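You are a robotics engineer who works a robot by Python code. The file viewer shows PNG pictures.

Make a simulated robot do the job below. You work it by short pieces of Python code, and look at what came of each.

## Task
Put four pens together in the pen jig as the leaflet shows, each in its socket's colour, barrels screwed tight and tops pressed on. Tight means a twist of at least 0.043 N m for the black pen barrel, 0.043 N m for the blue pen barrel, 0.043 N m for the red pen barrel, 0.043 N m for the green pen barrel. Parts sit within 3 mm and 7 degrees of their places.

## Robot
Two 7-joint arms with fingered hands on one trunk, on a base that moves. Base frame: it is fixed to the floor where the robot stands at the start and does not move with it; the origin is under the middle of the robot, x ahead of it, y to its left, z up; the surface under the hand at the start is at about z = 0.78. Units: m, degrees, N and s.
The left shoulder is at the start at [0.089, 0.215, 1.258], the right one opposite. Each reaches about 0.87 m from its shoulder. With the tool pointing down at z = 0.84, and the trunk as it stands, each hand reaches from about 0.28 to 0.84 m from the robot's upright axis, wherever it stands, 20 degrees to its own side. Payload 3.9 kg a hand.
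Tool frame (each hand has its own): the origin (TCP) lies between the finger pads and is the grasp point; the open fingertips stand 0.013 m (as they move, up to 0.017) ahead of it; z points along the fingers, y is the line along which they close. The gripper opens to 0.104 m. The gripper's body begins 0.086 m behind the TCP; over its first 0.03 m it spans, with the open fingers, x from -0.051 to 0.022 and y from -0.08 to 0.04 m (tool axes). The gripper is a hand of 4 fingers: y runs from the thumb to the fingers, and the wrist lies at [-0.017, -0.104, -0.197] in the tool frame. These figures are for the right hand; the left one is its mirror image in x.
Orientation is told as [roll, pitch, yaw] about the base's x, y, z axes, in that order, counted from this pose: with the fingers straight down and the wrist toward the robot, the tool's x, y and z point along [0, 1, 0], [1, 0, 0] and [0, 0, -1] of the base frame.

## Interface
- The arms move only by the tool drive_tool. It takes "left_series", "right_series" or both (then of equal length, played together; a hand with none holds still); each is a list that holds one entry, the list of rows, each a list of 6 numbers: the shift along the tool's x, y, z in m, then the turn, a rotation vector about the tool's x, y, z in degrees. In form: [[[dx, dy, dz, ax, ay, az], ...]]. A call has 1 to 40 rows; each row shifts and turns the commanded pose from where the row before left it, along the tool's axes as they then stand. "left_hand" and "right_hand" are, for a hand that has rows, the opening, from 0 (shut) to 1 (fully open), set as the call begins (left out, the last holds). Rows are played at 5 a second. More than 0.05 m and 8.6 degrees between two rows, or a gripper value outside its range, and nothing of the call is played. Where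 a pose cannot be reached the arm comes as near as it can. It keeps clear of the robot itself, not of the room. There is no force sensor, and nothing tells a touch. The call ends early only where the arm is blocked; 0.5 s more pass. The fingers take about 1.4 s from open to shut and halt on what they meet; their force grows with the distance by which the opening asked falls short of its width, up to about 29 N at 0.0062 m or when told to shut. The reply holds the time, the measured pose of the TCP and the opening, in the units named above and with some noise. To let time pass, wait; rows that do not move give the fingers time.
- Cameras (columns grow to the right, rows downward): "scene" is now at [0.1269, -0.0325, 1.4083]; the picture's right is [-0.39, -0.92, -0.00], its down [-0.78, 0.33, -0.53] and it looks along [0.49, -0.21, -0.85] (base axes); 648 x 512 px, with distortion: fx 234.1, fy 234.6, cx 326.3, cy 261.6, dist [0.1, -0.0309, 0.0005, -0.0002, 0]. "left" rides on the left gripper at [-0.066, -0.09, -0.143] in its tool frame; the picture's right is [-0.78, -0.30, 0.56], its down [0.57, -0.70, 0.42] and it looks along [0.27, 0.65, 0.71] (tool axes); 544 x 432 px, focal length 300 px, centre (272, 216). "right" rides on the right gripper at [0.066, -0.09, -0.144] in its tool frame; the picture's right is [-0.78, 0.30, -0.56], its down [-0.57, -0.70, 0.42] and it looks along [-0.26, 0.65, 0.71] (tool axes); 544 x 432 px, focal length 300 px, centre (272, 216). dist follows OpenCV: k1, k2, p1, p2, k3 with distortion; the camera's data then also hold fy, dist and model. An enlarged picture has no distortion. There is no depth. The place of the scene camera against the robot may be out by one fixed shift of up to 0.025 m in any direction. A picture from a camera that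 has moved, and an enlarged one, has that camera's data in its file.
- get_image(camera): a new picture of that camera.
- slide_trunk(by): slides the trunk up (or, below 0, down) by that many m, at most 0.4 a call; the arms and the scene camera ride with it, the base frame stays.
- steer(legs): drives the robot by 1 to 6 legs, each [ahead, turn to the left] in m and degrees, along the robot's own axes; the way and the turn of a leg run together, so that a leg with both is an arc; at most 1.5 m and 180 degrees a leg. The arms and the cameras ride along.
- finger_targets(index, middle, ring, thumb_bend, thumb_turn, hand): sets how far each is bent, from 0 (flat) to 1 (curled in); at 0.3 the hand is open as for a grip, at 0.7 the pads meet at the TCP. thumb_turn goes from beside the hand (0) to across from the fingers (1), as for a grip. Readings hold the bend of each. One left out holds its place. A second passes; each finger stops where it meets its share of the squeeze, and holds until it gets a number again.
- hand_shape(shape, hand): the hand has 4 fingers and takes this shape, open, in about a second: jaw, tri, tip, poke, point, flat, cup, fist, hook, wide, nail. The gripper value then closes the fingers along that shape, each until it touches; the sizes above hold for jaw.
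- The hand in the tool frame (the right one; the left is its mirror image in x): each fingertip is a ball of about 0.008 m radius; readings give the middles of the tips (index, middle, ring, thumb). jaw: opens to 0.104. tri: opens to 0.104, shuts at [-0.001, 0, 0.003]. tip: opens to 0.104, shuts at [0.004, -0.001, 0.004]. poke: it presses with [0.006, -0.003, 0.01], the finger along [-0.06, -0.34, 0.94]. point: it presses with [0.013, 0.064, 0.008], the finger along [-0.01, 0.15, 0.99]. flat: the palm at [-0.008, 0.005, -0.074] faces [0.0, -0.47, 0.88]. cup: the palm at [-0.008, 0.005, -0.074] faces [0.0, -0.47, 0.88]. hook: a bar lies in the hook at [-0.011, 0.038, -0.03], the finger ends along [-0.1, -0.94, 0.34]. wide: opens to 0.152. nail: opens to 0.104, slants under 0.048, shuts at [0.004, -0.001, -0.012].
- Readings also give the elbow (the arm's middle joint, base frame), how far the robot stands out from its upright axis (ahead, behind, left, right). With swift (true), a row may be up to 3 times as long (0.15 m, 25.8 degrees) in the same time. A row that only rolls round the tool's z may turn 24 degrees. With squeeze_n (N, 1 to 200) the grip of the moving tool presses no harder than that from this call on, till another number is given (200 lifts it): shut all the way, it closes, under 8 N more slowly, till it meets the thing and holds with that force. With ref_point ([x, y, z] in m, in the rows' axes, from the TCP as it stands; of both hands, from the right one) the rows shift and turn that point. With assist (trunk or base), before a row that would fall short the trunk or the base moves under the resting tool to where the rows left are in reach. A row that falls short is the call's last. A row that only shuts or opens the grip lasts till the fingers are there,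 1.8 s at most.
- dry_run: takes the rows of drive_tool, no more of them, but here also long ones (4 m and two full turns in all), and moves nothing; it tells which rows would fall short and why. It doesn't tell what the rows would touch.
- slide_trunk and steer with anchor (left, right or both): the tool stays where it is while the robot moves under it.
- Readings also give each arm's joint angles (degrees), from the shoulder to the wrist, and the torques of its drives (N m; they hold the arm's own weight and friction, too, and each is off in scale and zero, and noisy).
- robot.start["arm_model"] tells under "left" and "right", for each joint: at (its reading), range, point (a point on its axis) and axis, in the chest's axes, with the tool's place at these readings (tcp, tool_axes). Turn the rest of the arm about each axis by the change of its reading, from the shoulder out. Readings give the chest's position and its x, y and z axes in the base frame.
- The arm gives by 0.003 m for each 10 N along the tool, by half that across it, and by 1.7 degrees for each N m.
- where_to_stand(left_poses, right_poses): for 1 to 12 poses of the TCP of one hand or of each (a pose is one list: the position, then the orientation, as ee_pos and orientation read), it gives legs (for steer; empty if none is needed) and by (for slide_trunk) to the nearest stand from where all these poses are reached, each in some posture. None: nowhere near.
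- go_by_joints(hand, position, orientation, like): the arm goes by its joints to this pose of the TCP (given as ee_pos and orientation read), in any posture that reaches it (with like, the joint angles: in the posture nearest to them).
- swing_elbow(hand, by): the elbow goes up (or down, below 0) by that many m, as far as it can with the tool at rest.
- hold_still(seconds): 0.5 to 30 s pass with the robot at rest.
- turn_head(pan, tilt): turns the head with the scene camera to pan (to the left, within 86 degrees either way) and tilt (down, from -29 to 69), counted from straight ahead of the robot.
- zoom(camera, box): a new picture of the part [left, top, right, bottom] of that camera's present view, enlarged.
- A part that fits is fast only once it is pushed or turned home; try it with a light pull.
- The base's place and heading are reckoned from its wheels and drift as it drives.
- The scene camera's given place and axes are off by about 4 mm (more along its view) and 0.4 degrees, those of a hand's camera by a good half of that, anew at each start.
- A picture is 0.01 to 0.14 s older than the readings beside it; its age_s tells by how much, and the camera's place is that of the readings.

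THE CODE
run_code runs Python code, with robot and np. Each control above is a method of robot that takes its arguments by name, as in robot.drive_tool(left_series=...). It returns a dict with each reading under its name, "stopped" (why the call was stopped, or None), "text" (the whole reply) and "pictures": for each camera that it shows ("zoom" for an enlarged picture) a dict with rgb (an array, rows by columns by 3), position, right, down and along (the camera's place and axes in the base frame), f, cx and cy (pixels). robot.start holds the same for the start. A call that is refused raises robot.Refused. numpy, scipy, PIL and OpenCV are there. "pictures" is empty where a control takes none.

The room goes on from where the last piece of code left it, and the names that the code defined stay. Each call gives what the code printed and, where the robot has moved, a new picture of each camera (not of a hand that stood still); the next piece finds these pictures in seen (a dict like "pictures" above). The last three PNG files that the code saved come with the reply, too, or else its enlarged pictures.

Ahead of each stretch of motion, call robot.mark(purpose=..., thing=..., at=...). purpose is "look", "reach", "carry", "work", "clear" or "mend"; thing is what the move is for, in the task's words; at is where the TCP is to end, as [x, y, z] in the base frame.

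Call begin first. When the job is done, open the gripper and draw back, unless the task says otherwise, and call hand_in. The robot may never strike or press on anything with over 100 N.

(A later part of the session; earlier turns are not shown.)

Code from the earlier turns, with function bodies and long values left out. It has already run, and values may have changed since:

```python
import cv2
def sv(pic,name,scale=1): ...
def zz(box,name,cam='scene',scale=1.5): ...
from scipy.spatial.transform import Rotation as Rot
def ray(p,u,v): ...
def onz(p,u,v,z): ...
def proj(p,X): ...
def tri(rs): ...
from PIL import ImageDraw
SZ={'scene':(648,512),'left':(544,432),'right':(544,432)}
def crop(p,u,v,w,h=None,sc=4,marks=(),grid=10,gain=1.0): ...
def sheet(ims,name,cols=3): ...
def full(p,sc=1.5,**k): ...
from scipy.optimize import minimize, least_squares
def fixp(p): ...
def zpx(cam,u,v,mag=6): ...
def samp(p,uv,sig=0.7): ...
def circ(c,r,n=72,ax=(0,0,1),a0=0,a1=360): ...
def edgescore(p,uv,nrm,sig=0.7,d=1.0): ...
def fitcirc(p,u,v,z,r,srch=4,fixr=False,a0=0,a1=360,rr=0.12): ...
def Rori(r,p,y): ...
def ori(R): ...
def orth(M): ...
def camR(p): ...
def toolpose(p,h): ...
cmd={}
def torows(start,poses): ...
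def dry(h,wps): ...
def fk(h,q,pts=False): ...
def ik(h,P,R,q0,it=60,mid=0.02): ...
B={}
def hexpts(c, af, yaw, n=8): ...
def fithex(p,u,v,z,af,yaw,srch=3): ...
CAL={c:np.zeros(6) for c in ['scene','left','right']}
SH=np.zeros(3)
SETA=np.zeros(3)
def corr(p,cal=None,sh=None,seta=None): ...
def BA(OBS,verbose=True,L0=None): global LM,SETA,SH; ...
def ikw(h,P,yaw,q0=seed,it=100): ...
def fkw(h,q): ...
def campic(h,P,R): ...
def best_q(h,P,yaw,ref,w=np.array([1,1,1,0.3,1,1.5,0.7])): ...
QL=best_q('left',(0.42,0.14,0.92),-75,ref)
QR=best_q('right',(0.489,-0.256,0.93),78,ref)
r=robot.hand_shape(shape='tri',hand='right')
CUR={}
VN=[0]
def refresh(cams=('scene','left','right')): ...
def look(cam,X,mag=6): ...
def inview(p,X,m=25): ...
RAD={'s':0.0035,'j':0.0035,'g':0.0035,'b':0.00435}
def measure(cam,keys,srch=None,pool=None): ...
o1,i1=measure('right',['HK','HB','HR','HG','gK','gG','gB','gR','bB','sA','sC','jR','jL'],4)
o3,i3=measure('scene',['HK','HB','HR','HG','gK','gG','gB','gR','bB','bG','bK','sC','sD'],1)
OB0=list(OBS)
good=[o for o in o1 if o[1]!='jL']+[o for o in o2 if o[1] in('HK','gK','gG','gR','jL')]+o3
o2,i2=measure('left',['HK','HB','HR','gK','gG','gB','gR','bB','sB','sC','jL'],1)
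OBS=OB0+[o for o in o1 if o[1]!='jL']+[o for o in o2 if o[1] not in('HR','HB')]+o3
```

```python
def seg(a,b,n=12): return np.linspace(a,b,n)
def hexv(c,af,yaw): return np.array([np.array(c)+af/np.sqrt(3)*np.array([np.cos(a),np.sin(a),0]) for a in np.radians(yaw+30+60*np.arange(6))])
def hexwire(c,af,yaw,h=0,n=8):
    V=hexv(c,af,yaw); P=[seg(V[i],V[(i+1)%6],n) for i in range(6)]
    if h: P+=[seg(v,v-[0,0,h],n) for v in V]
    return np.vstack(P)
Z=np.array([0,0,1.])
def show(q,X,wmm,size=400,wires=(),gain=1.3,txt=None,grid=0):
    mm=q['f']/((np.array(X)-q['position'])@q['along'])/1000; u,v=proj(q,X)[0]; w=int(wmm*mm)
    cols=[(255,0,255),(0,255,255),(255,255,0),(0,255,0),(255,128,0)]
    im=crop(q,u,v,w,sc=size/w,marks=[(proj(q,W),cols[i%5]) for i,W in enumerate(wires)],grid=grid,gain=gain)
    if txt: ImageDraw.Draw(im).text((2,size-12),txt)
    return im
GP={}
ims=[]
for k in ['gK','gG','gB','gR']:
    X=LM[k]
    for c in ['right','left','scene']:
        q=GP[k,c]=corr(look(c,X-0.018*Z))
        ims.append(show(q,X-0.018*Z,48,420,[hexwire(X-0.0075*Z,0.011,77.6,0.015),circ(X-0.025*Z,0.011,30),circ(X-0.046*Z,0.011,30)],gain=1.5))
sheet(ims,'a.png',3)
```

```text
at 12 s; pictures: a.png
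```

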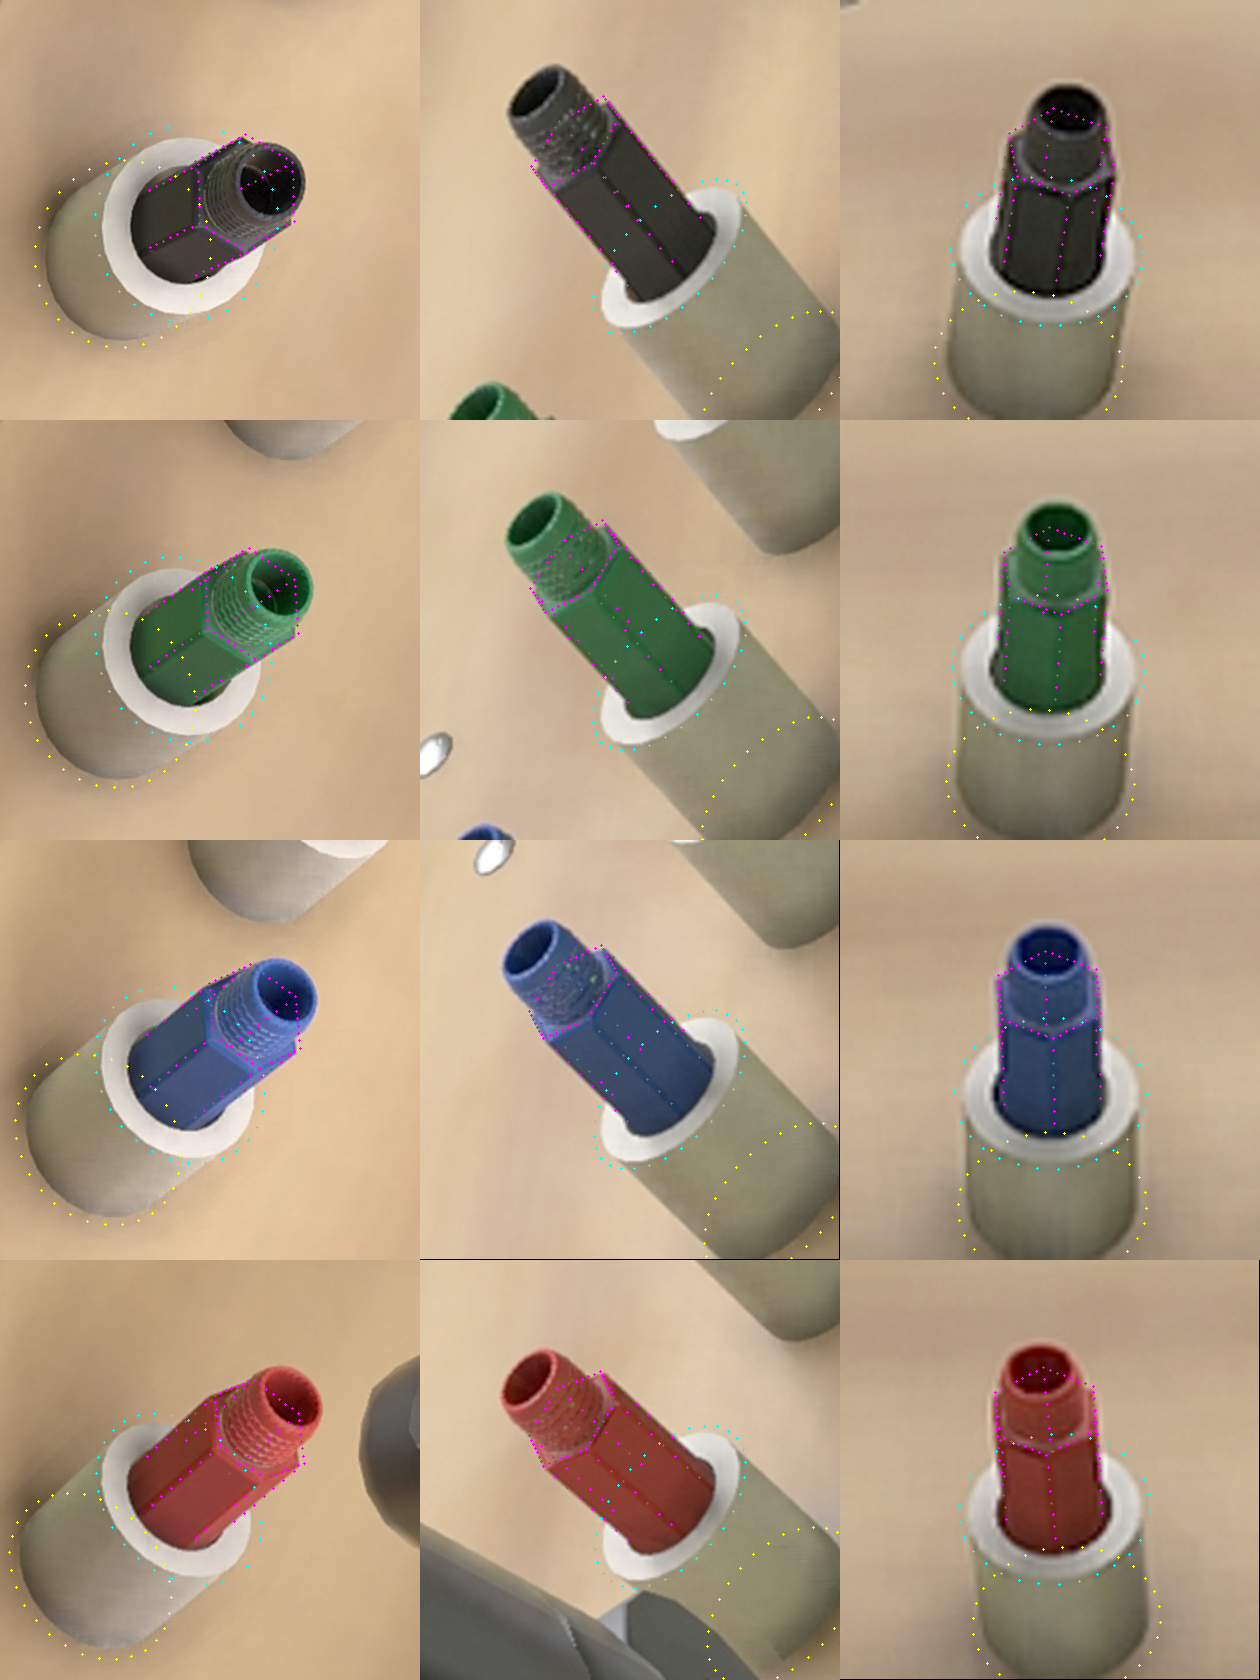

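```python
from scipy.interpolate import CubicSpline, PchipInterpolator
POSE={}; LAST={}
def upd(r=None):
    refresh()
    for h in ['left','right']: POSE[h]=toolpose(CUR[h],h)
def status(r,h):
    P,R=POSE[h]; print(h,'P',P,'ori',ori(R).round(2),'w',r.get(h+'_width'),'t',r.get('t'),'stop',r['stopped']); print('  tips',r.get(h+'_fingertips'),'bend',r.get(h+'_bend'),'q',r.get(h+'_joint angles'))
def path(start,wps,v=0.15,w=60,nmin=2):
    """smooth path through waypoints (P,R); v peak m/s, w peak deg/s"""
    Ps=np.array([start[0]]+[np.array(p,float) for p,_ in wps]); R_0=start[1]
    rv=[np.zeros(3)]
    for _,R in wps:
        x=Rot.from_matrix(R@R_0.T).as_rotvec(); n=np.linalg.norm(x)
        if n>1e-6:
            x=min([x,x*(1-2*np.pi/n)],key=lambda y:np.linalg.norm(y-rv[-1]))
        rv.append(x)
    rv=np.array(rv)
    d=np.maximum(np.linalg.norm(np.diff(Ps,axis=0),axis=1)/v,np.degrees(np.linalg.norm(np.diff(rv,axis=0),axis=1))/w)+1e-6
    s=np.r_[0,np.cumsum(d)]; fP=PchipInterpolator(s,Ps); fR=PchipInterpolator(s,rv)
    ss=np.linspace(0,s[-1],400); dd=np.maximum(np.linalg.norm(np.diff(fP(ss),axis=0),axis=1)/v,np.degrees(np.linalg.norm(np.diff(fR(ss),axis=0),axis=1))/w)+1e-9; L=np.r_[0,np.cumsum(dd)]
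    n=max(nmin,int(np.ceil(L[-1]*5*1.35)))
    t=np.arange(1,n+1)/n; a=0.25
    u=np.where(t<a,t*t/(2*a*(1-a)),np.where(t>1-a,1-(1-t)**2/(2*a*(1-a)),(t-a/2)/(1-a)))
    sv_=np.interp(u*L[-1],L,ss)
    return [(fP(x),Rot.from_rotvec(fR(x)).as_matrix()@R_0) for x in sv_]
def W(P,yaw): return (np.array(P,float),Rori(0,0,yaw) if np.isscalar(yaw) else yaw)
def drive(h,rows,grip=None,sq=None,quiet=False,**kw):
    assert len(rows)<=40,len(rows)
    a={h+'_series':[rows]}
    if grip is not None: a[h+'_hand']=float(grip)
    if sq is not None: a['squeeze_n']=sq
    r=robot.drive_tool(**a,**kw); LAST[h]=r; upd()
    if not quiet or r['stopped']: status(r,h)
    return r
def move(h,wps,grip=None,sq=None,v=0.15,w=30,nmin=2,quiet=False,check=False):
    rows=torows(POSE[h],path(POSE[h],wps,v,w,nmin))
    if check:
        t=robot.dry_run(**{h+'_series':[rows]})['text']
        assert t.startswith('every row'),t
    r=drive(h,rows,grip,sq,quiet)
    if not quiet: print('  err mm',(POSE[h][0]-wps[-1][0])*1e3,'rows',len(rows))
    return r
def mark(pu,th,at): robot.mark(purpose=pu,thing=th,at=[round(float(x),4) for x in at])
upd()
YW=77.6
def tcp_for(X,off,yaw=YW):
    R=Rori(0,0,yaw) if np.isscalar(yaw) else yaw
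    return np.array(X)-R@np.array(off)
OFFG=np.array([-0.0015,0.0008,0.005])
T=tcp_for(LM['gK']-0.0115*Z,OFFG); print(T)
mark('reach','black pen grip',T)
r=move('right',[W(T+0.024*Z,YW)],grip=0.27,v=0.1)
ims=[]
for c in ['right','left','scene']:
    q=corr(look(c,LM['gK']+0.003*Z,3 if c=='right' else 6)); P,R=POSE['right']; tips=[P+R@np.array(t) for t in r['right_fingertips']]
    ims.append(show(q,LM['gK']+0.003*Z,75,600,[circ(t,0.008,24,ax=q['position']-t) for t in tips]))
sheet(ims,'a.png',3)
```

```text
[ 0.4902 -0.2555  0.8266]
right P [ 0.4897 -0.2543  0.8509] ori [ 0.11  0.   77.64] w 0.0288 t 13.8 stop None
  tips [[0.0089, 0.0207, 0.0038], [-0.0105, 0.0211, 0.0043], [-0.03, -0.0059, -0.0535], [0.0001, -0.0256, 0.0028]] bend [0.6, 0.6, 0.95, 0.58, 1.0] q [49.6, 37.2, -47.3, 72.0, 92.8, -70.3, -63.9]
  err mm [-0.5036  1.1305  0.2791] rows 6
at 14 s; pictures: scene, right, a.png
```

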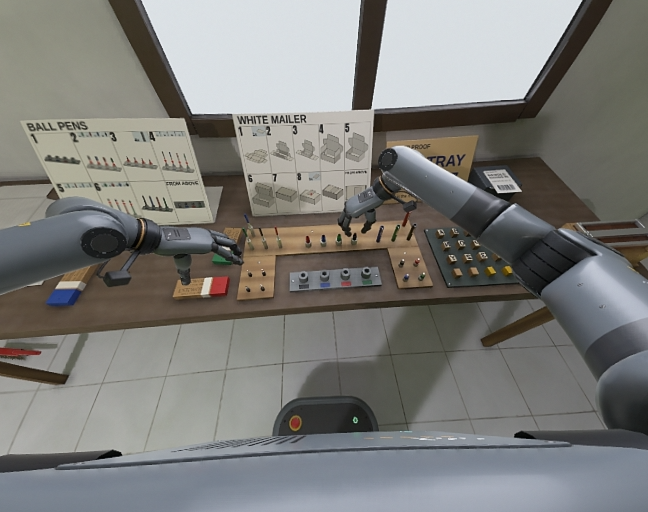

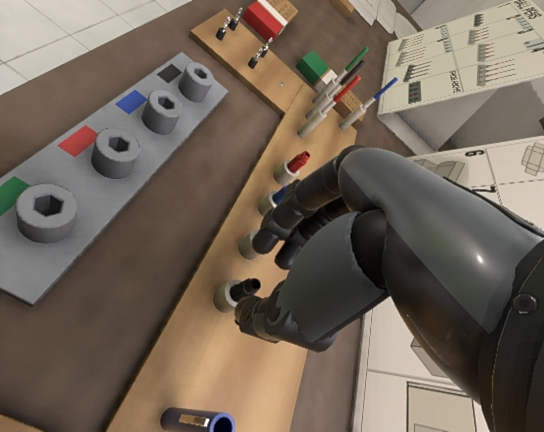

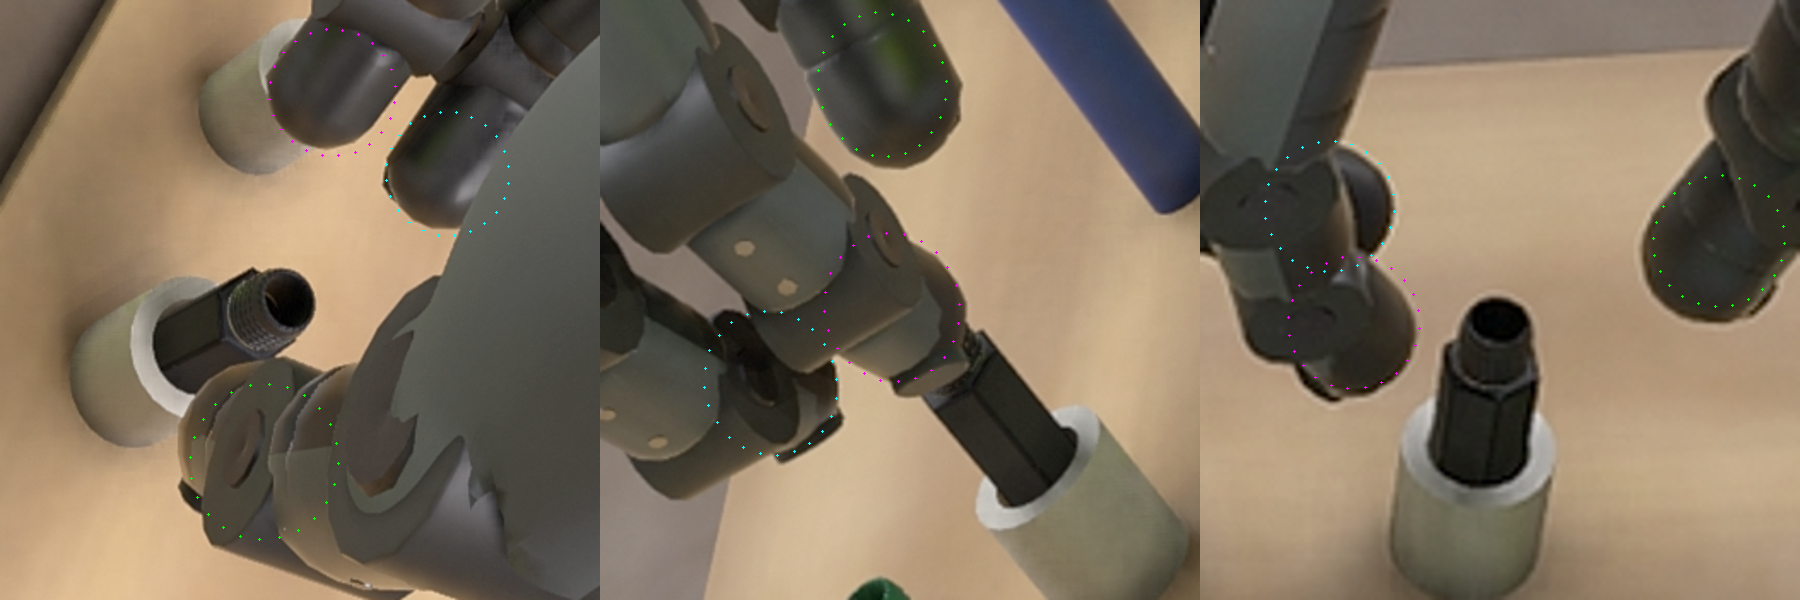

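```python
cmd['right']=(np.array([0.4899,-0.2544,0.8513]),Rot.from_euler('xyz',[0.12,0,0.12],degrees=True).as_matrix()@Rori(0,0,77.6)); cmd['left']=(np.array([0.42,0.14,0.92]),Rori(0,0,-75))
def drive(h,rows,grip=None,sq=None,quiet=False,**kw):
    assert len(rows)<=40,len(rows)
    a={h+'_series':[rows]}
    if grip is not None: a[h+'_hand']=float(grip)
    if sq is not None: a['squeeze_n']=sq
    r=robot.drive_tool(**a,**kw); LAST[h]=r
    P,R=cmd[h]
    for w_ in rows: P=P+R@np.array(w_[:3]); R=R@Rot.from_rotvec(np.radians(w_[3:])).as_matrix()
    cmd[h]=(P,R); upd()
    if not quiet or r['stopped']: status(r,h); print('  meas-cmd mm',(POSE[h][0]-P)*1e3,np.degrees(Rot.from_matrix(POSE[h][1]@R.T).as_rotvec()).round(2))
    if r['stopped']: print(r['text'][:600])
    return r
def move(h,wps,grip=None,sq=None,v=0.15,w=30,nmin=2,quiet=False,check=False,rel='cmd',tail=0):
    st=cmd[h] if rel=='cmd' else POSE[h]
    rows=torows(st,path(st,wps,v,w,nmin))+[[0.]*6]*tail
    if check:
        t=robot.dry_run(**{h+'_series':[rows]})['text']
        assert t.startswith('every row'),t
    r=drive(h,rows,grip,sq,quiet)
    if not quiet: print('  err mm',(POSE[h][0]-wps[-1][0])*1e3,'rows',len(rows))
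    return r
pool=[]
o1,i1=measure('right',['HK','HB','HR','HG','gK','gR','bB','sC'],1,pool)
sheet(i1,'b.png',8)
OBS+=o1; BA(OBS,True,LM)
ims=[]
for p,k,uv in OBS:
    if k=='HG' and p['view'] in('V1r','V3r','Bleft'):
        q=corr(p);X=LM[k]; ims.append(show(q,X,24,600,[hexwire(X,0.0117,77.6),hexwire(X-0.008*Z,0.0117,77.6),circ(X-0.008*Z,0.0045,30)],gain=1.8))
sheet(ims,'a.png',3)
```

```text
scene [-1.5575 -2.116   2.0623] [ 0.8282 -0.058  -0.0816] sd [0.7203 1.8503 2.7125]
left [-0.2205  1.7345  1.5236] [0.2016 0.0819 0.1581] sd [0.8788 0.6992 1.0471]
right [ 0.2169 -0.6316 -2.8529] [-0.1427  0.03   -0.3943] sd [0.8139 0.6421 1.0361]
shift [  1.1572  -2.8142 -11.7021] setA [-0.5736  0.5363] -0.16588556020307588
HB [ 0.3932 -0.1253  0.8117] [0.12 0.12 1.44]
HG [ 0.3666 -0.2459  0.8124] [0.12 0.1  1.44]
HK [ 0.4064 -0.065   0.8115] [0.11 0.11 1.44]
HR [ 0.3799 -0.1856  0.812 ] [0.11 0.11 1.44]
bB [ 0.4746 -0.3327  0.8589] [0.15 0.09 1.45]
bG [ 0.464  -0.3813  0.859 ] [0.18 0.13 1.46]
bK [ 0.4534 -0.43    0.859 ] [0.24 0.16 1.47]
bR [ 0.5115 -0.4425  0.8593] [0.24 0.18 1.48]
gB [ 0.5135 -0.1577  0.8333] [0.12 0.11 1.45]
gG [ 0.5027 -0.2064  0.8335] [0.12 0.1  1.45]
gK [ 0.4918 -0.2549  0.8339] [0.13 0.1  1.45]
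gR [ 0.5244 -0.109   0.8329] [0.13 0.12 1.45]
jL [ 0.4079 -0.0325  0.7888] [0.14 0.14 1.45]
jR [ 0.3554 -0.2768  0.7874] [0.89 0.83 2.5 ]
sA [ 0.5797 -0.1363  0.7877] [0.17 0.15 1.48]
sB [ 0.5531 -0.2531  0.7891] [0.14 0.13 1.45]
sC [0.5041 0.0542 0.7874] [0.15 0.13 1.46]
sD [ 0.405  -0.3942  0.7892] [0.21 0.13 1.46]
rms 0.16612963768524788 [('Ascene', 'sA', [-0.24, -0.47]), ('Ascene', 'sB', [-0.07, -0.41]), ('Ascene', 'sC', [-0.19, -0.3]), ('Aleft', 'sA', [-0.14, 0.38]), ('Aleft', 'gR', [0.15, 0.45]), ('Aleft', 'gB', [0.32, -0.31]), ('Aright', 'gG', [0.23, -0.39]), ('Bscene', 'sA', [0.04, -0.38]), ('Bscene', 'sB', [0.25, 1.04]), ('V3r', 'HR', [-0.34, 0.08]), ('V3r', 'HG', [-0.6, 0.17]), ('V3r', 'gK', [0.11, 0.46]), ('V3r', 'gR', [0.42, 0.32])]
at 14 s; pictures: b.png, a.png
```

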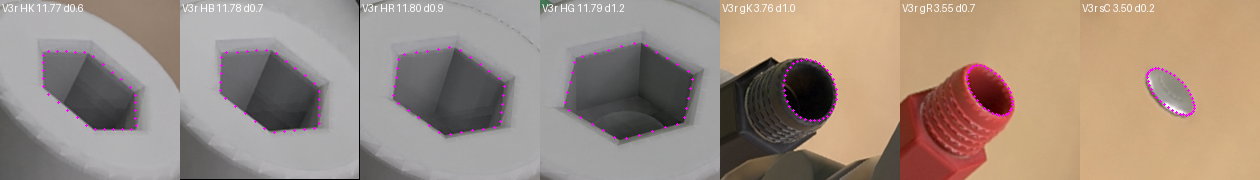

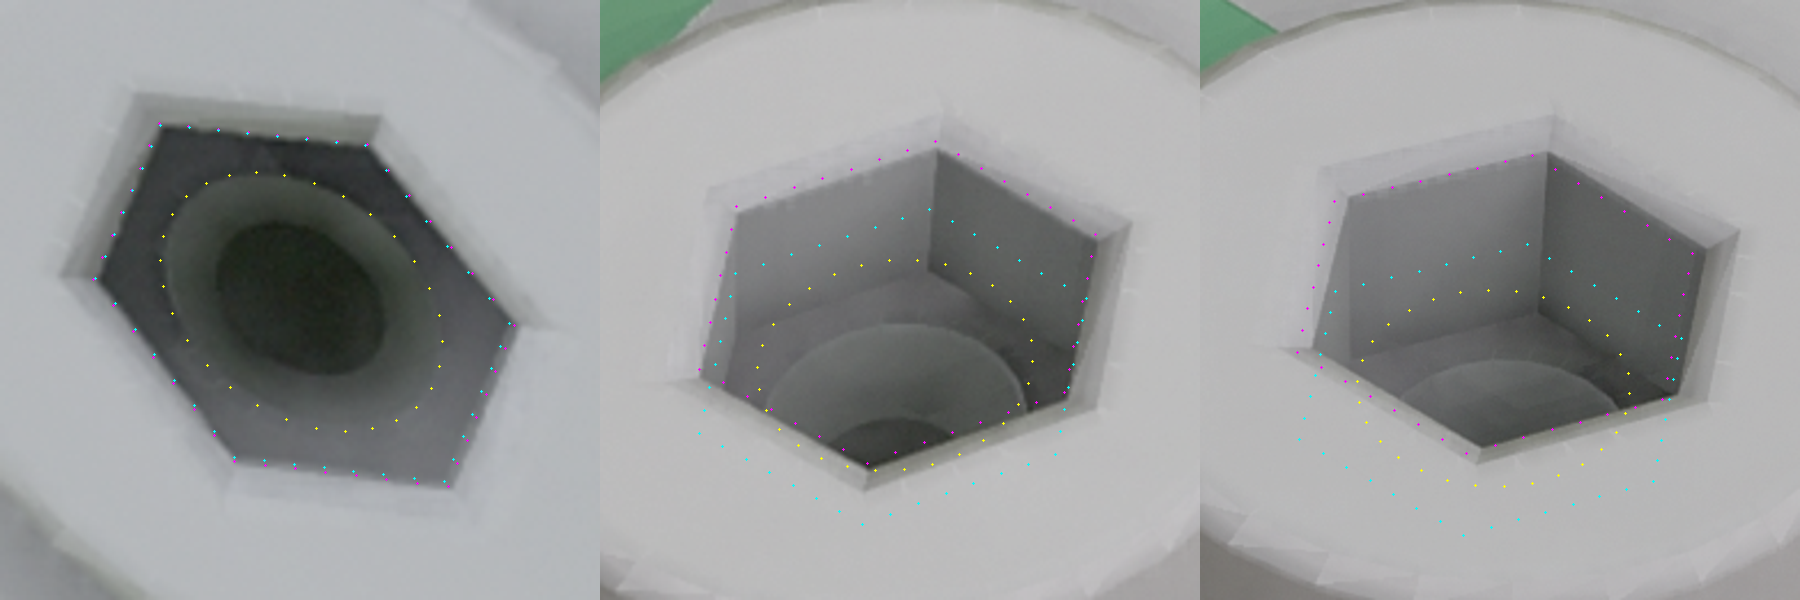

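```python
from scipy.sparse import lil_matrix
FS={c:np.zeros(3) for c in CAL}; PV={}
def corr(p,cal=None,sh=None,seta=None,fs=None,pv=None):
    cal=CAL if cal is None else cal; sh=SH if sh is None else sh; seta=SETA if seta is None else seta; fs=FS if fs is None else fs; pv=PV if pv is None else pv
    c=cal[p['cam']]; R=p.get('R')
    if R is None: R=p['R']=camR(p)
    if p['view'] in pv: c=c+pv[p['view']]
    P=np.array(p['position'])+R@c[:3]; R=R@cv2.Rodrigues(np.array(c[3:]))[0]
    if p['cam']=='scene':
        hd=0 if p.get('set')=='A' else np.radians(-14.85); P=P+cv2.Rodrigues(np.array([0,0,hd]))[0]@sh
    if p.get('set')=='A':
        Q=cv2.Rodrigues(np.array([0,0,seta[2]]))[0]; P=Q@P+[seta[0],seta[1],0]; R=Q@R
    q=dict(p); q.update(position=P,right=R[:,0],down=R[:,1],along=R[:,2],R=R,raw=p,f=p['f']*(1+fs[p['cam']][0])); return q
def BA(OBS,verbose=True,sf=0.005,spv=(0.0003,0.06),level=True):
    global SH,SETA,LM
    names=sorted({o[1] for o in OBS}); X0=[LM[n] for n in names]; views=sorted({o[0]['view'] for o in OBS})
    pics={}
    for p,k,uv in OBS: pics.setdefault(id(p),(p,[],[])); pics[id(p)][1].append(names.index(k)); pics[id(p)][2].append(uv)
    cs=['scene','left','right']; nv=len(views); o_=27+6*nv
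    def un(x): return {c:x[6*i:6*i+6] for i,c in enumerate(cs)},x[18:21],x[21:24],{c:x[24+i:25+i] for i,c in enumerate(cs)},{v:x[27+6*i:33+6*i] for i,v in enumerate(views)},x[o_:].reshape(-1,3)
    def res(x,det=False):
        cal,sh,sa,fs,pv,X=un(x); out=[]
        for p,idx,uv in pics.values():
            q=corr(p,cal,sh,sa,fs,pv); dep=(X[idx]-q['position'])@q['along']
            e=(proj(q,X[idx])-np.array(uv))*dep[:,None]/p['f']
            if det: out+= [(p['view'],names[i],ee*1e3) for i,ee in zip(idx,e)]
            else: out.append((e/np.array([[(0.00015 if p['cam']=='scene' else 0.0001)*(2.5 if names[i][0] in 'sj' else 1)] for i in idx])).ravel())
        if det: return out
        for c in cal:
            k=1 if c=='scene' else 0.6
            out+= [cal[c][:3]/(0.003*k),cal[c][3:]/np.radians(0.3*k),fs[c]/sf]
        for v in views: out+=[pv[v][:3]/spv[0],pv[v][3:]/np.radians(spv[1])]
        out+=[sh/0.012,sa/np.array([0.005,0.005,0.01])]
        if level:
            for g in 'Hgb':
                zz_=X[[i for i,n in enumerate(names) if n[0]==g],2]; out.append((zz_-zz_.mean())/0.0001)
        return np.concatenate(out)
    x0=np.r_[CAL['scene'],CAL['left'],CAL['right'],SH,SETA,[FS[c][0] for c in cs],np.ravel([PV.get(v,np.zeros(6)) for v in views]),np.ravel(X0)]
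    o=least_squares(res,x0,x_scale=1e-3,loss='soft_l1',f_scale=2,max_nfev=15)
    cal,SH,SETA,fs,pv,X=un(o.x); CAL.update(cal); FS.update(fs); PV.update(pv); LM.update({n:x for n,x in zip(names,X)})
    sd=np.sqrt(np.diag(np.linalg.inv(o.jac.T@o.jac)))
    print('cost',o.cost,'fs',FS,sd[24:27])
    if verbose:
        for i,c in enumerate(cs): print(c,CAL[c][:3]*1e3,np.degrees(CAL[c][3:]),'sd',sd[6*i:6*i+3]*1e3)
        print('shift',SH*1e3,'setA',SETA[:2]*1e3,np.degrees(SETA[2]))
        for v in views: print(v,(PV[v][:3]*1e3).round(2),np.degrees(PV[v][3:]).round(3))
        for i,n in enumerate(names): print(n,LM[n],np.round(sd[o_+3*i:o_+3+3*i]*1e3,2))
        d=res(o.x,True); print('rms',np.sqrt(np.mean([e[2]**2 for e in d])),[(a,b,np.round(e,2).tolist()) for a,b,e in d if np.linalg.norm(e)>0.3])
BA(OBS,False,sf=1e-5,spv=(1e-5,1e-3)); BA(OBS,False,sf=1e-5); BA(OBS,True,sf=0.01,spv=(1e-5,1e-3)); BA(OBS,True,sf=0.01)
```

```text
Traceback (most recent call last):
  File "code24", line 50, in <module>
    BA(OBS,False,sf=1e-5,spv=(1e-5,1e-3)); BA(OBS,False,sf=1e-5); BA(OBS,True,sf=0.01,spv=(1e-5,1e-3)); BA(OBS,True,sf=0.01)
    ~~^^^^^^^^^^^^^^^^^^^^^^^^^^^^^^^^^^^
  File "code24", line 40, in BA
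    o=least_squares(res,x0,x_scale=1e-3,loss='soft_l1',f_scale=2,max_nfev=15)
  File "code24", line 25, in res
    q=corr(p,cal,sh,sa,fs,pv); dep=(X[idx]-q['position'])@q['along']
  File "code24", line 11, in corr
    hd=0 if p.get('set')=='A' else np.radians(-14.85); P=P+cv2.Rodrigues(np.array([0,0,hd]))[0]@sh
                                                           ~~~~~~~~~~~~~^^^^^^^^^^^^^^^^^^^^
cv2.error: OpenCV(4.12.0) /io/opencv/modules/calib3d/src/calibration_base.cpp:151: error: (-210:Unsupported format or combination of formats) The matrices must have 32f or 64f data type in function 'Rodrigues'
at 14 s; pictures: none, as the robot has not moved
```

```python
def rod(x): return cv2.Rodrigues(np.array(x,float))[0]
def corr(p,cal=None,sh=None,seta=None,fs=None,pv=None):
    cal=CAL if cal is None else cal; sh=SH if sh is None else sh; seta=SETA if seta is None else seta; fs=FS if fs is None else fs; pv=PV if pv is None else pv
    p=p.get('raw',p)
    c=cal[p['cam']]; R=p.get('R')
    if R is None: R=p['R']=camR(p)
    if p['view'] in pv: c=c+pv[p['view']]
    P=np.array(p['position'])+R@c[:3]; R=R@rod(c[3:])
    if p['cam']=='scene':
        hd=0 if p.get('set')=='A' else np.radians(-14.85); P=P+rod([0,0,hd])@sh
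    if p.get('set')=='A':
        Q=rod([0,0,seta[2]]); P=Q@P+[seta[0],seta[1],0]; R=Q@R
    q=dict(p); q.update(position=P,right=R[:,0],down=R[:,1],along=R[:,2],R=R,raw=p,f=p['f']*(1+fs[p['cam']][0])); return q
BA(OBS,False,sf=1e-5,spv=(1e-5,1e-3)); BA(OBS,False,sf=1e-5); BA(OBS,True,sf=0.01,spv=(1e-5,1e-3)); BA(OBS,True,sf=0.01)
```

```text
cost 130.26292687305062 fs {'scene': array([0.]), 'left': array([-0.]), 'right': array([0.])} [0. 0. 0.]
cost 47.00764456574255 fs {'scene': array([0.]), 'left': array([-0.]), 'right': array([-0.])} [0. 0. 0.]
cost 431.3421331966785 fs {'scene': array([0.0001]), 'left': array([0.0002]), 'right': array([0.0001])} [0.0048 0.0022 0.0022]
scene [ 0.9415 -1.6487  1.8787] [ 0.6945 -0.0788  0.0381] sd [0.9907 2.4413 2.9354]
left [-0.1814  1.2753  2.4337] [0.0584 0.1151 0.1873] sd [0.9491 0.7805 1.2808]
right [ 0.551   0.4188 -2.5984] [-0.1082 -0.0751 -0.1936] sd [0.8434 0.7028 1.1454]
shift [  2.5892  -0.1916 -10.6827] setA [-0.2717 -0.274 ] -0.1209161929526354
Aleft [-0.01 -0.14 -0.  ] [-0. -0.  0.]
Aright [-0.01  0.   -0.  ] [-0.    -0.001  0.   ]
Ascene [ 0.   -0.01 -0.  ] [ 0.001  0.001 -0.   ]
Bleft [ 0.   -0.01  0.  ] [ 0.028  0.    -0.   ]
Bright [0.   0.01 0.  ] [-0.058  0.    -0.   ]
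Bscene [-0.   -0.04  0.  ] [-0.001 -0.    -0.   ]
V1l [0.   0.01 0.  ] [-0.001  0.     0.   ]
V1r [ 0.02 -0.02  0.01] [0.005 0.001 0.   ]
V1s [-0.  0.  0.] [-0.001 -0.     0.   ]
V3r [-0.01  0.   -0.  ] [ 0. -0. -0.]
HB [ 0.3934 -0.1248  0.8107] [0.16 0.14 1.5 ]
HG [ 0.3666 -0.2457  0.8109] [0.13 0.13 1.5 ]
HK [ 0.4067 -0.0644  0.8107] [0.16 0.15 1.5 ]
HR [ 0.3799 -0.1853  0.8108] [0.13 0.12 1.5 ]
bB [ 0.4752 -0.333   0.8569] [0.21 0.15 1.54]
bG [ 0.4646 -0.3818  0.8568] [0.21 0.16 1.54]
bK [ 0.4539 -0.4307  0.8568] [0.23 0.18 1.54]
bR [ 0.5125 -0.4434  0.8568] [0.26 0.21 1.54]
gB [ 0.5139 -0.1575  0.832 ] [0.17 0.13 1.51]
gG [ 0.5032 -0.2063  0.832 ] [0.18 0.14 1.51]
gK [ 0.4925 -0.2549  0.8322] [0.18 0.13 1.52]
gR [ 0.5248 -0.1089  0.8318] [0.19 0.14 1.51]
jL [ 0.4081 -0.0317  0.7883] [0.31 0.3  1.58]
jR [ 0.3547 -0.2759  0.7872] [2.1  1.96 5.12]
sA [ 0.5802 -0.1359  0.7864] [0.34 0.25 1.6 ]
sB [ 0.5539 -0.253   0.7874] [0.28 0.22 1.56]
sC [0.5045 0.0549 0.7867] [0.32 0.28 1.57]
sD [ 0.4051 -0.3944  0.7869] [0.32 0.27 1.63]
rms 0.2500862047202288 [('Ascene', 'HK', [0.15, -0.32]), ('Ascene', 'sA', [-0.09, -0.65]), ('Ascene', 'sB', [-0.14, -0.8]), ('Ascene', 'gR', [0.31, -0.28]), ('Ascene', 'bK', [0.12, -0.29]), ('Ascene', 'sC', [0.09, -0.61]), ('Aleft', 'sA', [-0.52, 0.6]), ('Aleft', 'gR', [-0.09, 0.57]), ('Aright', 'sB', [-0.35, 0.14]), ('Aright', 'sD', [-0.32, 0.25]), ('Bscene', 'sB', [-0.01, 0.91]), ('Bscene', 'bK', [-0.3, -0.13]), ('Bscene', 'bR', [-0.39, -0.07]), ('Bscene', 'sD', [-0.34, -0.06]), ('Bleft', 'sB', [-0.25, -0.37]), ('Bleft', 'bR', [0.12, -0.43]), ('Bright', 'gK', [0.17, 0.62]), ('Bright', 'sB', [0.01, 0.83]), ('Bright', 'bB', [0.08, 0.67]), ('Bright', 'bG', [-0.01, 0.56]), ('Bright', 'bK', [0.0, 0.51]), ('Bright', 'bR', [-0.11, 0.47]), ('Bright', 'sD',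 [0.11, 0.62]), ('V1r', 'HB', [0.24, -0.2]), ('V1r', 'gK', [0.4, -0.21]), ('V1r', 'gB', [0.23, -0.33]), ('V1r', 'gR', [0.26, -0.2]), ('V1r', 'bB', [0.41, -0.19]), ('V1r', 'sC', [0.03, -0.48]), ('V1l', 'sC', [-0.26, 0.62]), ('V1l', 'jL', [0.2, 0.32]), ('V1s', 'sD', [-0.33, 0.06]), ('V3r', 'HK', [-0.36, -0.16]), ('V3r', 'HB', [-0.34, -0.04]), ('V3r', 'HR', [-0.52, 0.04]), ('V3r', 'HG', [-0.61, 0.2]), ('V3r', 'sC', [-0.18, -0.6])]
cost 44.92592215080155 fs {'scene': array([0.0059]), 'left': array([-0.0028]), 'right': array([-0.0017])} [0.0054 0.0022 0.002 ]
scene [ 0.3746 -0.3485  0.7573] [ 0.7167 -0.041   0.0422] sd [1.9149 2.4999 2.836 ]
left [-0.5965  1.0706  2.5341] [0.0302 0.0985 0.1973] sd [0.9526 0.8338 1.3285]
right [ 0.7244  0.3925 -2.5835] [-0.1125 -0.0696 -0.1883] sd [0.902  0.7835 1.1739]
shift [ 1.5037 -0.0164 -7.2714] setA [-0.1156 -0.0411] -0.12085057035399288
Aleft [-0.06 -0.06 -0.05] [-0.031 -0.039 -0.041]
Aright [-0.07  0.04  0.05] [-0.035 -0.     0.037]
Ascene [ 0.02  0.   -0.01] [0.025 0.002 0.021]
Bleft [-0.07 -0.01  0.04] [0.098 0.015 0.027]
Bright [-0.15  0.19  0.33] [-0.108  0.004 -0.016]
Bscene [ 0.09 -0.04  0.18] [-0.005 -0.005 -0.028]
V1l [0.11 0.1  0.06] [-0.045  0.034  0.033]
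V1r [ 0.36 -0.31  0.02] [ 0.059 -0.008 -0.014]
V1s [-0.1   0.04 -0.16] [-0.001  0.001  0.007]
V3r [-0.08  0.07 -0.59] [ 0.054 -0.004 -0.025]
HB [ 0.3932 -0.1245  0.8111] [0.35 0.35 1.53]
HG [ 0.3666 -0.2455  0.8111] [0.36 0.36 1.53]
HK [ 0.4065 -0.064   0.8111] [0.36 0.37 1.53]
HR [ 0.3799 -0.185   0.8111] [0.35 0.35 1.53]
bB [ 0.4752 -0.3329  0.8571] [0.44 0.41 1.55]
bG [ 0.4645 -0.3818  0.857 ] [0.48 0.45 1.55]
bK [ 0.4537 -0.4306  0.857 ] [0.52 0.49 1.56]
bR [ 0.5123 -0.4434  0.857 ] [0.56 0.54 1.56]
gB [ 0.5139 -0.1572  0.8323] [0.38 0.39 1.54]
gG [ 0.5032 -0.2061  0.8323] [0.38 0.38 1.54]
gK [ 0.4925 -0.2548  0.8323] [0.4  0.39 1.54]
gR [ 0.5248 -0.1085  0.8322] [0.39 0.39 1.54]
jL [ 0.4081 -0.0315  0.7886] [0.44 0.46 1.6 ]
jR [ 0.3547 -0.2758  0.7876] [2.13 2.   5.12]
sA [ 0.5801 -0.1358  0.7869] [0.49 0.47 1.63]
sB [ 0.5538 -0.2529  0.7877] [0.48 0.46 1.58]
sC [0.5044 0.0551 0.7872] [0.47 0.48 1.57]
sD [ 0.405  -0.3943  0.7872] [0.54 0.5  1.63]
rms 0.12043593757247745 [('Ascene', 'sA', [-0.2, -0.47]), ('Ascene', 'sB', [-0.17, -0.58]), ('Ascene', 'sC', [0.05, -0.35]), ('Aleft', 'gB', [0.07, -0.32]), ('Bscene', 'sA', [-0.04, -0.6]), ('Bscene', 'sB', [0.17, 0.74])]
at 14 s; pictures: none, as the robot has not moved
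```

```python
BA(OBS,False,sf=1e-5,spv=(0.0004,0.08))
for k in ['HK','HB','HR','HG','gK','gG','gB','gR']: print(k,LM[k])
OFFG=np.array([-0.001,0.0,0.004])
T=tcp_for(LM['gK']-0.0108*Z,OFFG); print(T)
mark('reach','black pen grip',T)
r=move('right',[W(T,YW)],v=0.05)
r=drive('right',[[0.]*6],grip=0,sq=10)
def views(X,wmm=60,size=600,wires=(),cams=('right','left','scene'),name='a.png',tips=None,gain=1.4):
    ims=[];qs={}
    for c in cams:
        d=(np.array(X)-corr(CUR[c])['position'])@corr(CUR[c])['along']; mag=min(6,(SZ[c][1]*d/(wmm*1e-3))/CUR[c]['f'])
        q=qs[c]=corr(look(c,X,max(1.5,mag))); ws=list(wires)
        if tips:
            P,R=POSE[tips]; ws+=[np.vstack([circ(P+R@np.array(t),0.008,24,ax=q['position']-P-R@np.array(t)) for t in LAST[tips][tips+'_fingertips']])]
        ims.append(show(q,X,wmm,size,ws,gain=gain))
    sheet(ims,name,3); return qs
X=LM['gK']
_=views(X-0.015*Z,55,wires=[hexwire(X-0.008*Z,0.011,77.6,0.015),circ(X,0.0035,20)])
```

```text
cost 115.43691986369497 fs {'scene': array([-0.]), 'left': array([-0.0002]), 'right': array([0.0001])} [0.     0.0004 0.0001]
HK [ 0.4065 -0.0638  0.8111]
HB [ 0.3932 -0.1243  0.811 ]
HR [ 0.3798 -0.185   0.811 ]
HG [ 0.3664 -0.2456  0.811 ]
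gK [ 0.4925 -0.2548  0.8323]
gG [ 0.5033 -0.206   0.8323]
gB [ 0.514  -0.1571  0.8323]
gR [ 0.5248 -0.1084  0.8322]
[ 0.4916 -0.2546  0.8255]
right P [ 0.491  -0.2528  0.8253] ori [ 0.02 -0.02 77.72] w 0.0269 t 15.0 stop None
  tips [[0.0089, 0.0207, 0.0038], [-0.0105, 0.0217, 0.0039], [-0.03, -0.0059, -0.0535], [-0.0013, -0.0225, 0.0034]] bend [0.59, 0.6, 0.95, 0.6, 1.0] q [49.2, 34.5, -47.9, 67.5, 92.2, -69.0, -67.0]
  meas-cmd mm [-0.5932  1.7954 -0.2023] [0.02 0.02 0.12]
  err mm [-0.5932  1.7954 -0.2023] rows 4
right P [ 0.4907 -0.253   0.8256] ori [ 0.02 -0.03 77.67] w 0.0017 t 17.7 stop None
  tips [[0.0069, 0.0065, 0.0044], [-0.0111, 0.0068, 0.004], [-0.0303, -0.0049, -0.0637], [0.0001, -0.012, 0.0028]] bend [0.7, 0.7, 1.0, 0.68, 1.0] q [49.2, 34.5, -47.9, 67.6, 92.1, -69.0, -66.9]
  meas-cmd mm [-0.9038  1.5529  0.1281] [0.03 0.01 0.07]
at 18 s; pictures: scene, right, a.png
```

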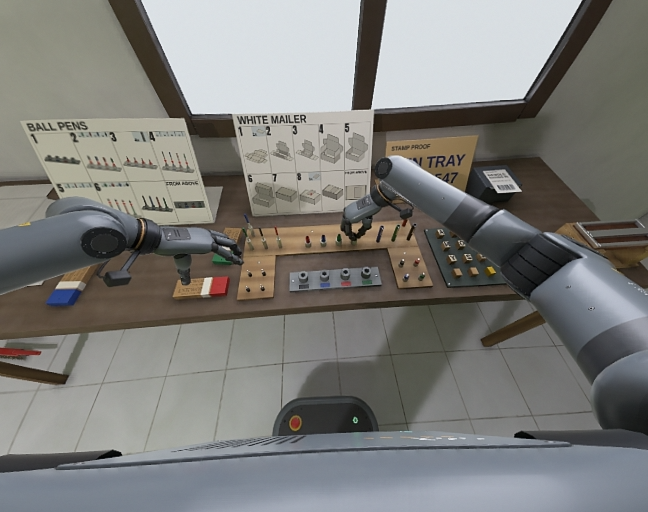

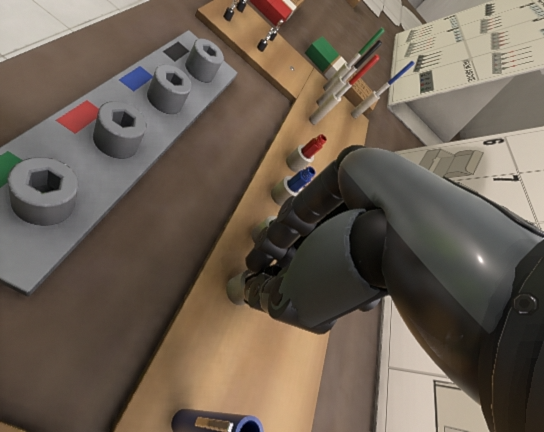

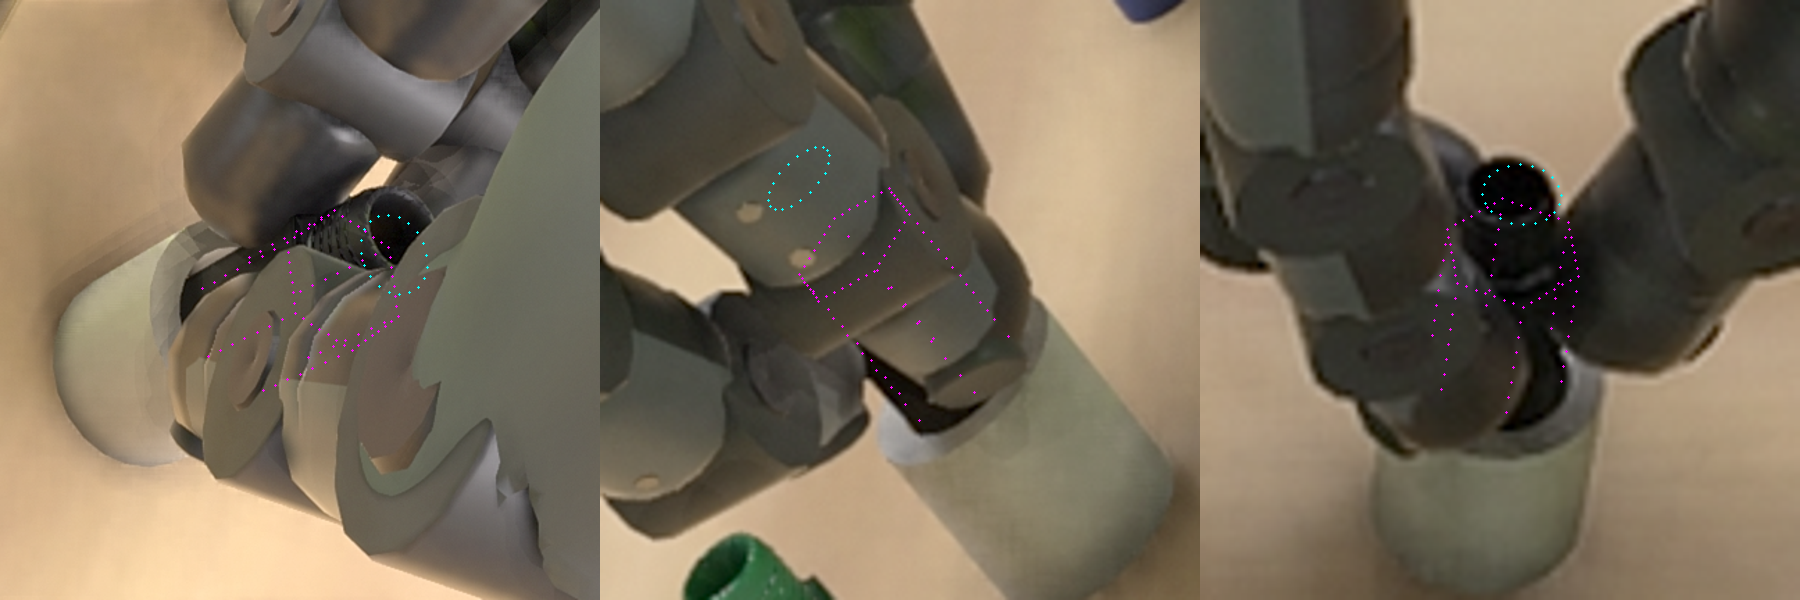

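```python
def localize(cam,keys,srch=1.5,name=None,pool=None):
    o,ims=measure(cam,keys,srch,pool); view=CUR[cam]['view']
    def res(x,det=False):
        out=[]
        for p,k,uv in o:
            q=corr(p,pv={view:x}); dep=(LM[k]-q['position'])@q['along']
            out.append((proj(q,LM[k])[0]-uv)*dep/q['f']/(1e-3 if det else 0.00012*(2.5 if k[0] in 'sj' else 1)))
        if det: return out
        return np.r_[np.concatenate(out),x[:3]/0.0007,x[3:]/np.radians(0.1)]
    x=least_squares(res,np.zeros(6),x_scale=1e-3,loss='soft_l1',f_scale=1.5).x; PV[view]=x
    R=camR(CUR[cam])
    print(cam,'loc: dpos(base) mm',(R@x[:3]*1e3).round(2),'drot',np.degrees(R@x[3:]).round(2),'res',{k:round(float(np.linalg.norm(e)),2) for (p,k,uv),e in zip(o,res(x,True))})
    if name: sheet(ims,name,8)
    return ims
def truepose(h):
    """tool pose as seen against the landmarks"""
    P,R=POSE[h]; x=PV.get(CUR[h]['view'],np.zeros(6)); Rc=camR(CUR[h]); C=np.array(CUR[h]['position']); dR=rod(Rc@x[3:])
    return C+Rc@x[:3]+dR@(P-C),dR@R
localize('right',['HK','HB','HR','HG','gB','gR','bB','sC'],2,'b.png'); print(truepose('right')[0],POSE['right'][0],LAST['right']['right_ee_pos'])
_=views(LM['gK']-0.012*Z,55,tips='right',gain=1.8)
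```

```text
right loc: dpos(base) mm [ 0.2  -1.3   0.48] drot [-0.02 -0.01 -0.02] res {'HK': 0.01, 'HB': 0.01, 'HR': 0.02, 'HG': 0.01, 'gB': 0.02, 'gR': 0.08, 'sC': 0.17}
[ 0.4909 -0.2544  0.8261] [ 0.4907 -0.253   0.8256] [0.491, -0.2537, 0.826]
at 18 s; pictures: b.png, a.png
```

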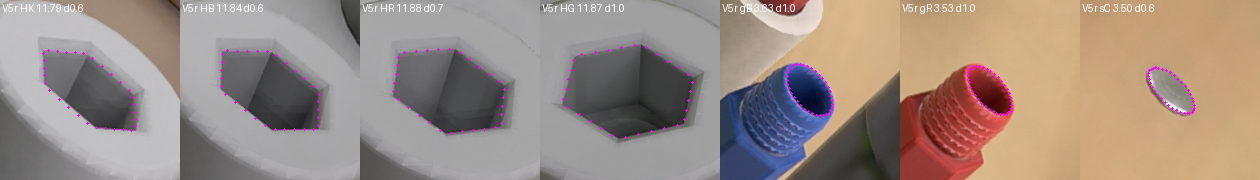

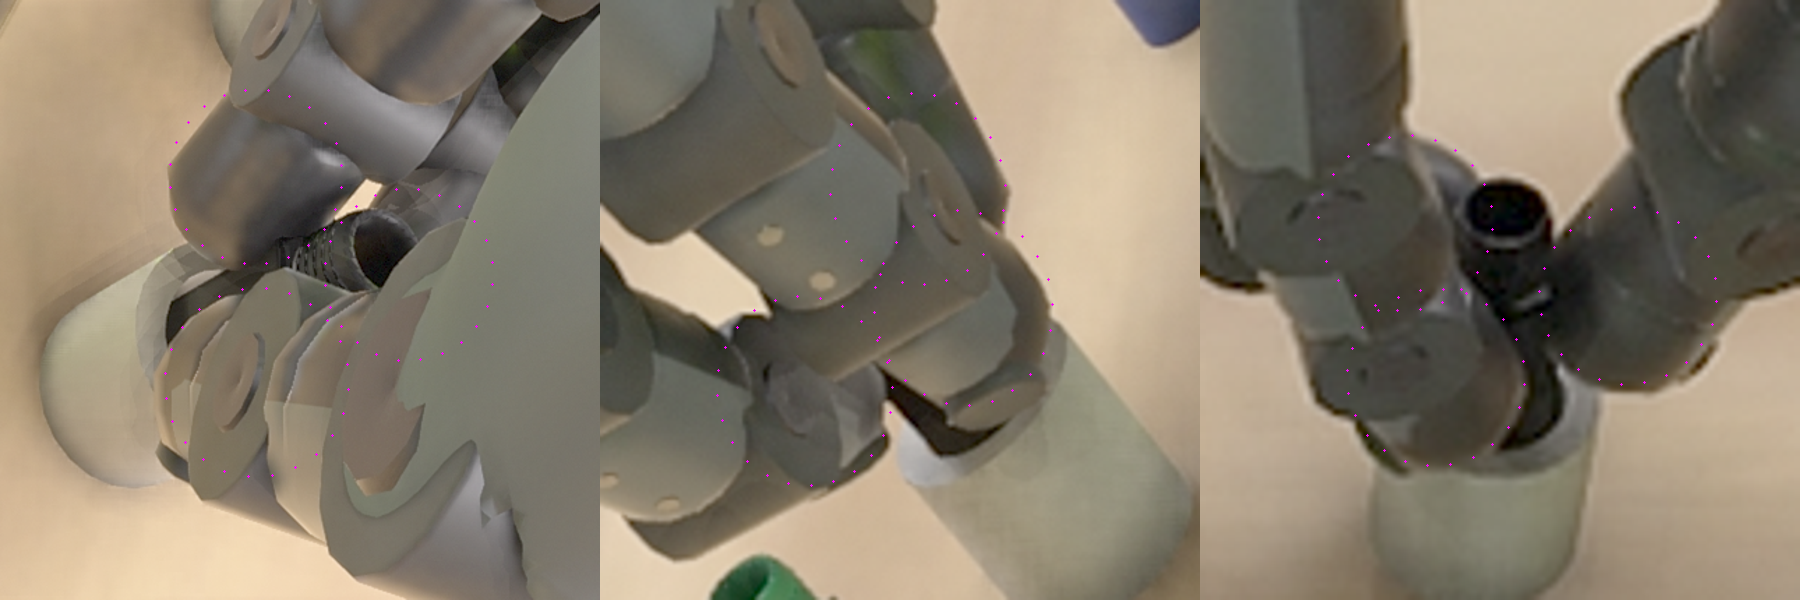

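```python
T0=cmd['right'][0].copy()
T1=tcp_for(LM['HK'],OFFG); T1[2]=T0[2]+0.040
mark('carry','black pen grip',T1)
r=move('right',[W(T0+0.026*Z,YW),W(T0+0.047*Z+0.12*(T1-T0)*[1,1,0],YW),W(T1+0.007*Z-0.12*(T1-T0)*[1,1,0],YW),W(T1,YW)],v=0.14)
localize('right',['HB','HR','HG','jL','sC','gR'],2,'b.png'); localize('left',['HR','HB','gR','gB','gG','bB','sC','jL'],2);localize('scene',['gR','gB','gG','sC','jL'],2)
P,R=truepose('right'); print(P,ori(R))
Xt=P+R@OFFG+0.0108*Z
def gripwire(X,ax=Z,yaw=77.6,L=0.046):
    Q=Rot.align_vectors([ax],[Z])[0]
    w=np.vstack([hexwire(-0.008*Z,0.011,yaw,0.0),hexwire(-0.033*Z,0.011,yaw),circ(np.zeros(3),0.0035,20),circ(-L*Z,0.002,12)])
    return Q.apply(w)+X
qs=views(Xt-0.03*Z,70,wires=[gripwire(Xt),hexwire(LM['HK'],0.0117,77.6)])
```

```text
right P [ 0.4059 -0.0648  0.8641] ori [ 0.05  0.12 77.7 ] w 0.0018 t 21.2 stop None
  tips [[0.0069, 0.0065, 0.0044], [-0.0111, 0.0068, 0.004], [-0.0303, -0.0053, -0.0653], [-0.0003, -0.0112, 0.0033]] bend [0.7, 0.7, 1.0, 0.68, 1.0] q [44.7, 34.0, -58.3, 102.6, 72.9, -60.9, -29.2]
  meas-cmd mm [ 0.3164 -1.1639 -1.4499] [-0.11  0.07  0.1 ]
  err mm [ 0.3164 -1.1639 -1.4499] rows 12
right loc: dpos(base) mm [-0.45  1.34  1.16] drot [-0.1  -0.04 -0.09] res {'HB': 0.1, 'jL': 0.4, 'sC': 2.41, 'gR': 0.17}
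left loc: dpos(base) mm [ 1.15  1.28 -0.51] drot [ 0.01 -0.06 -0.3 ] res {'HR': 0.38, 'HB': 0.12, 'gR': 0.29, 'gB': 0.42, 'gG': 1.38, 'bB': 1.05, 'sC': 0.43, 'jL': 0.55}
scene loc: dpos(base) mm [-0.35 -0.16  0.41] drot [ 0.03  0.03 -0.17] res {'gR': 2.31, 'gB': 3.95, 'gG': 0.22, 'sC': 0.91, 'jL': 0.94}
[ 0.4056 -0.0638  0.8651] [-0.0069  0.2114 77.6093]
at 21 s; pictures: scene, right, b.png, a.png
```

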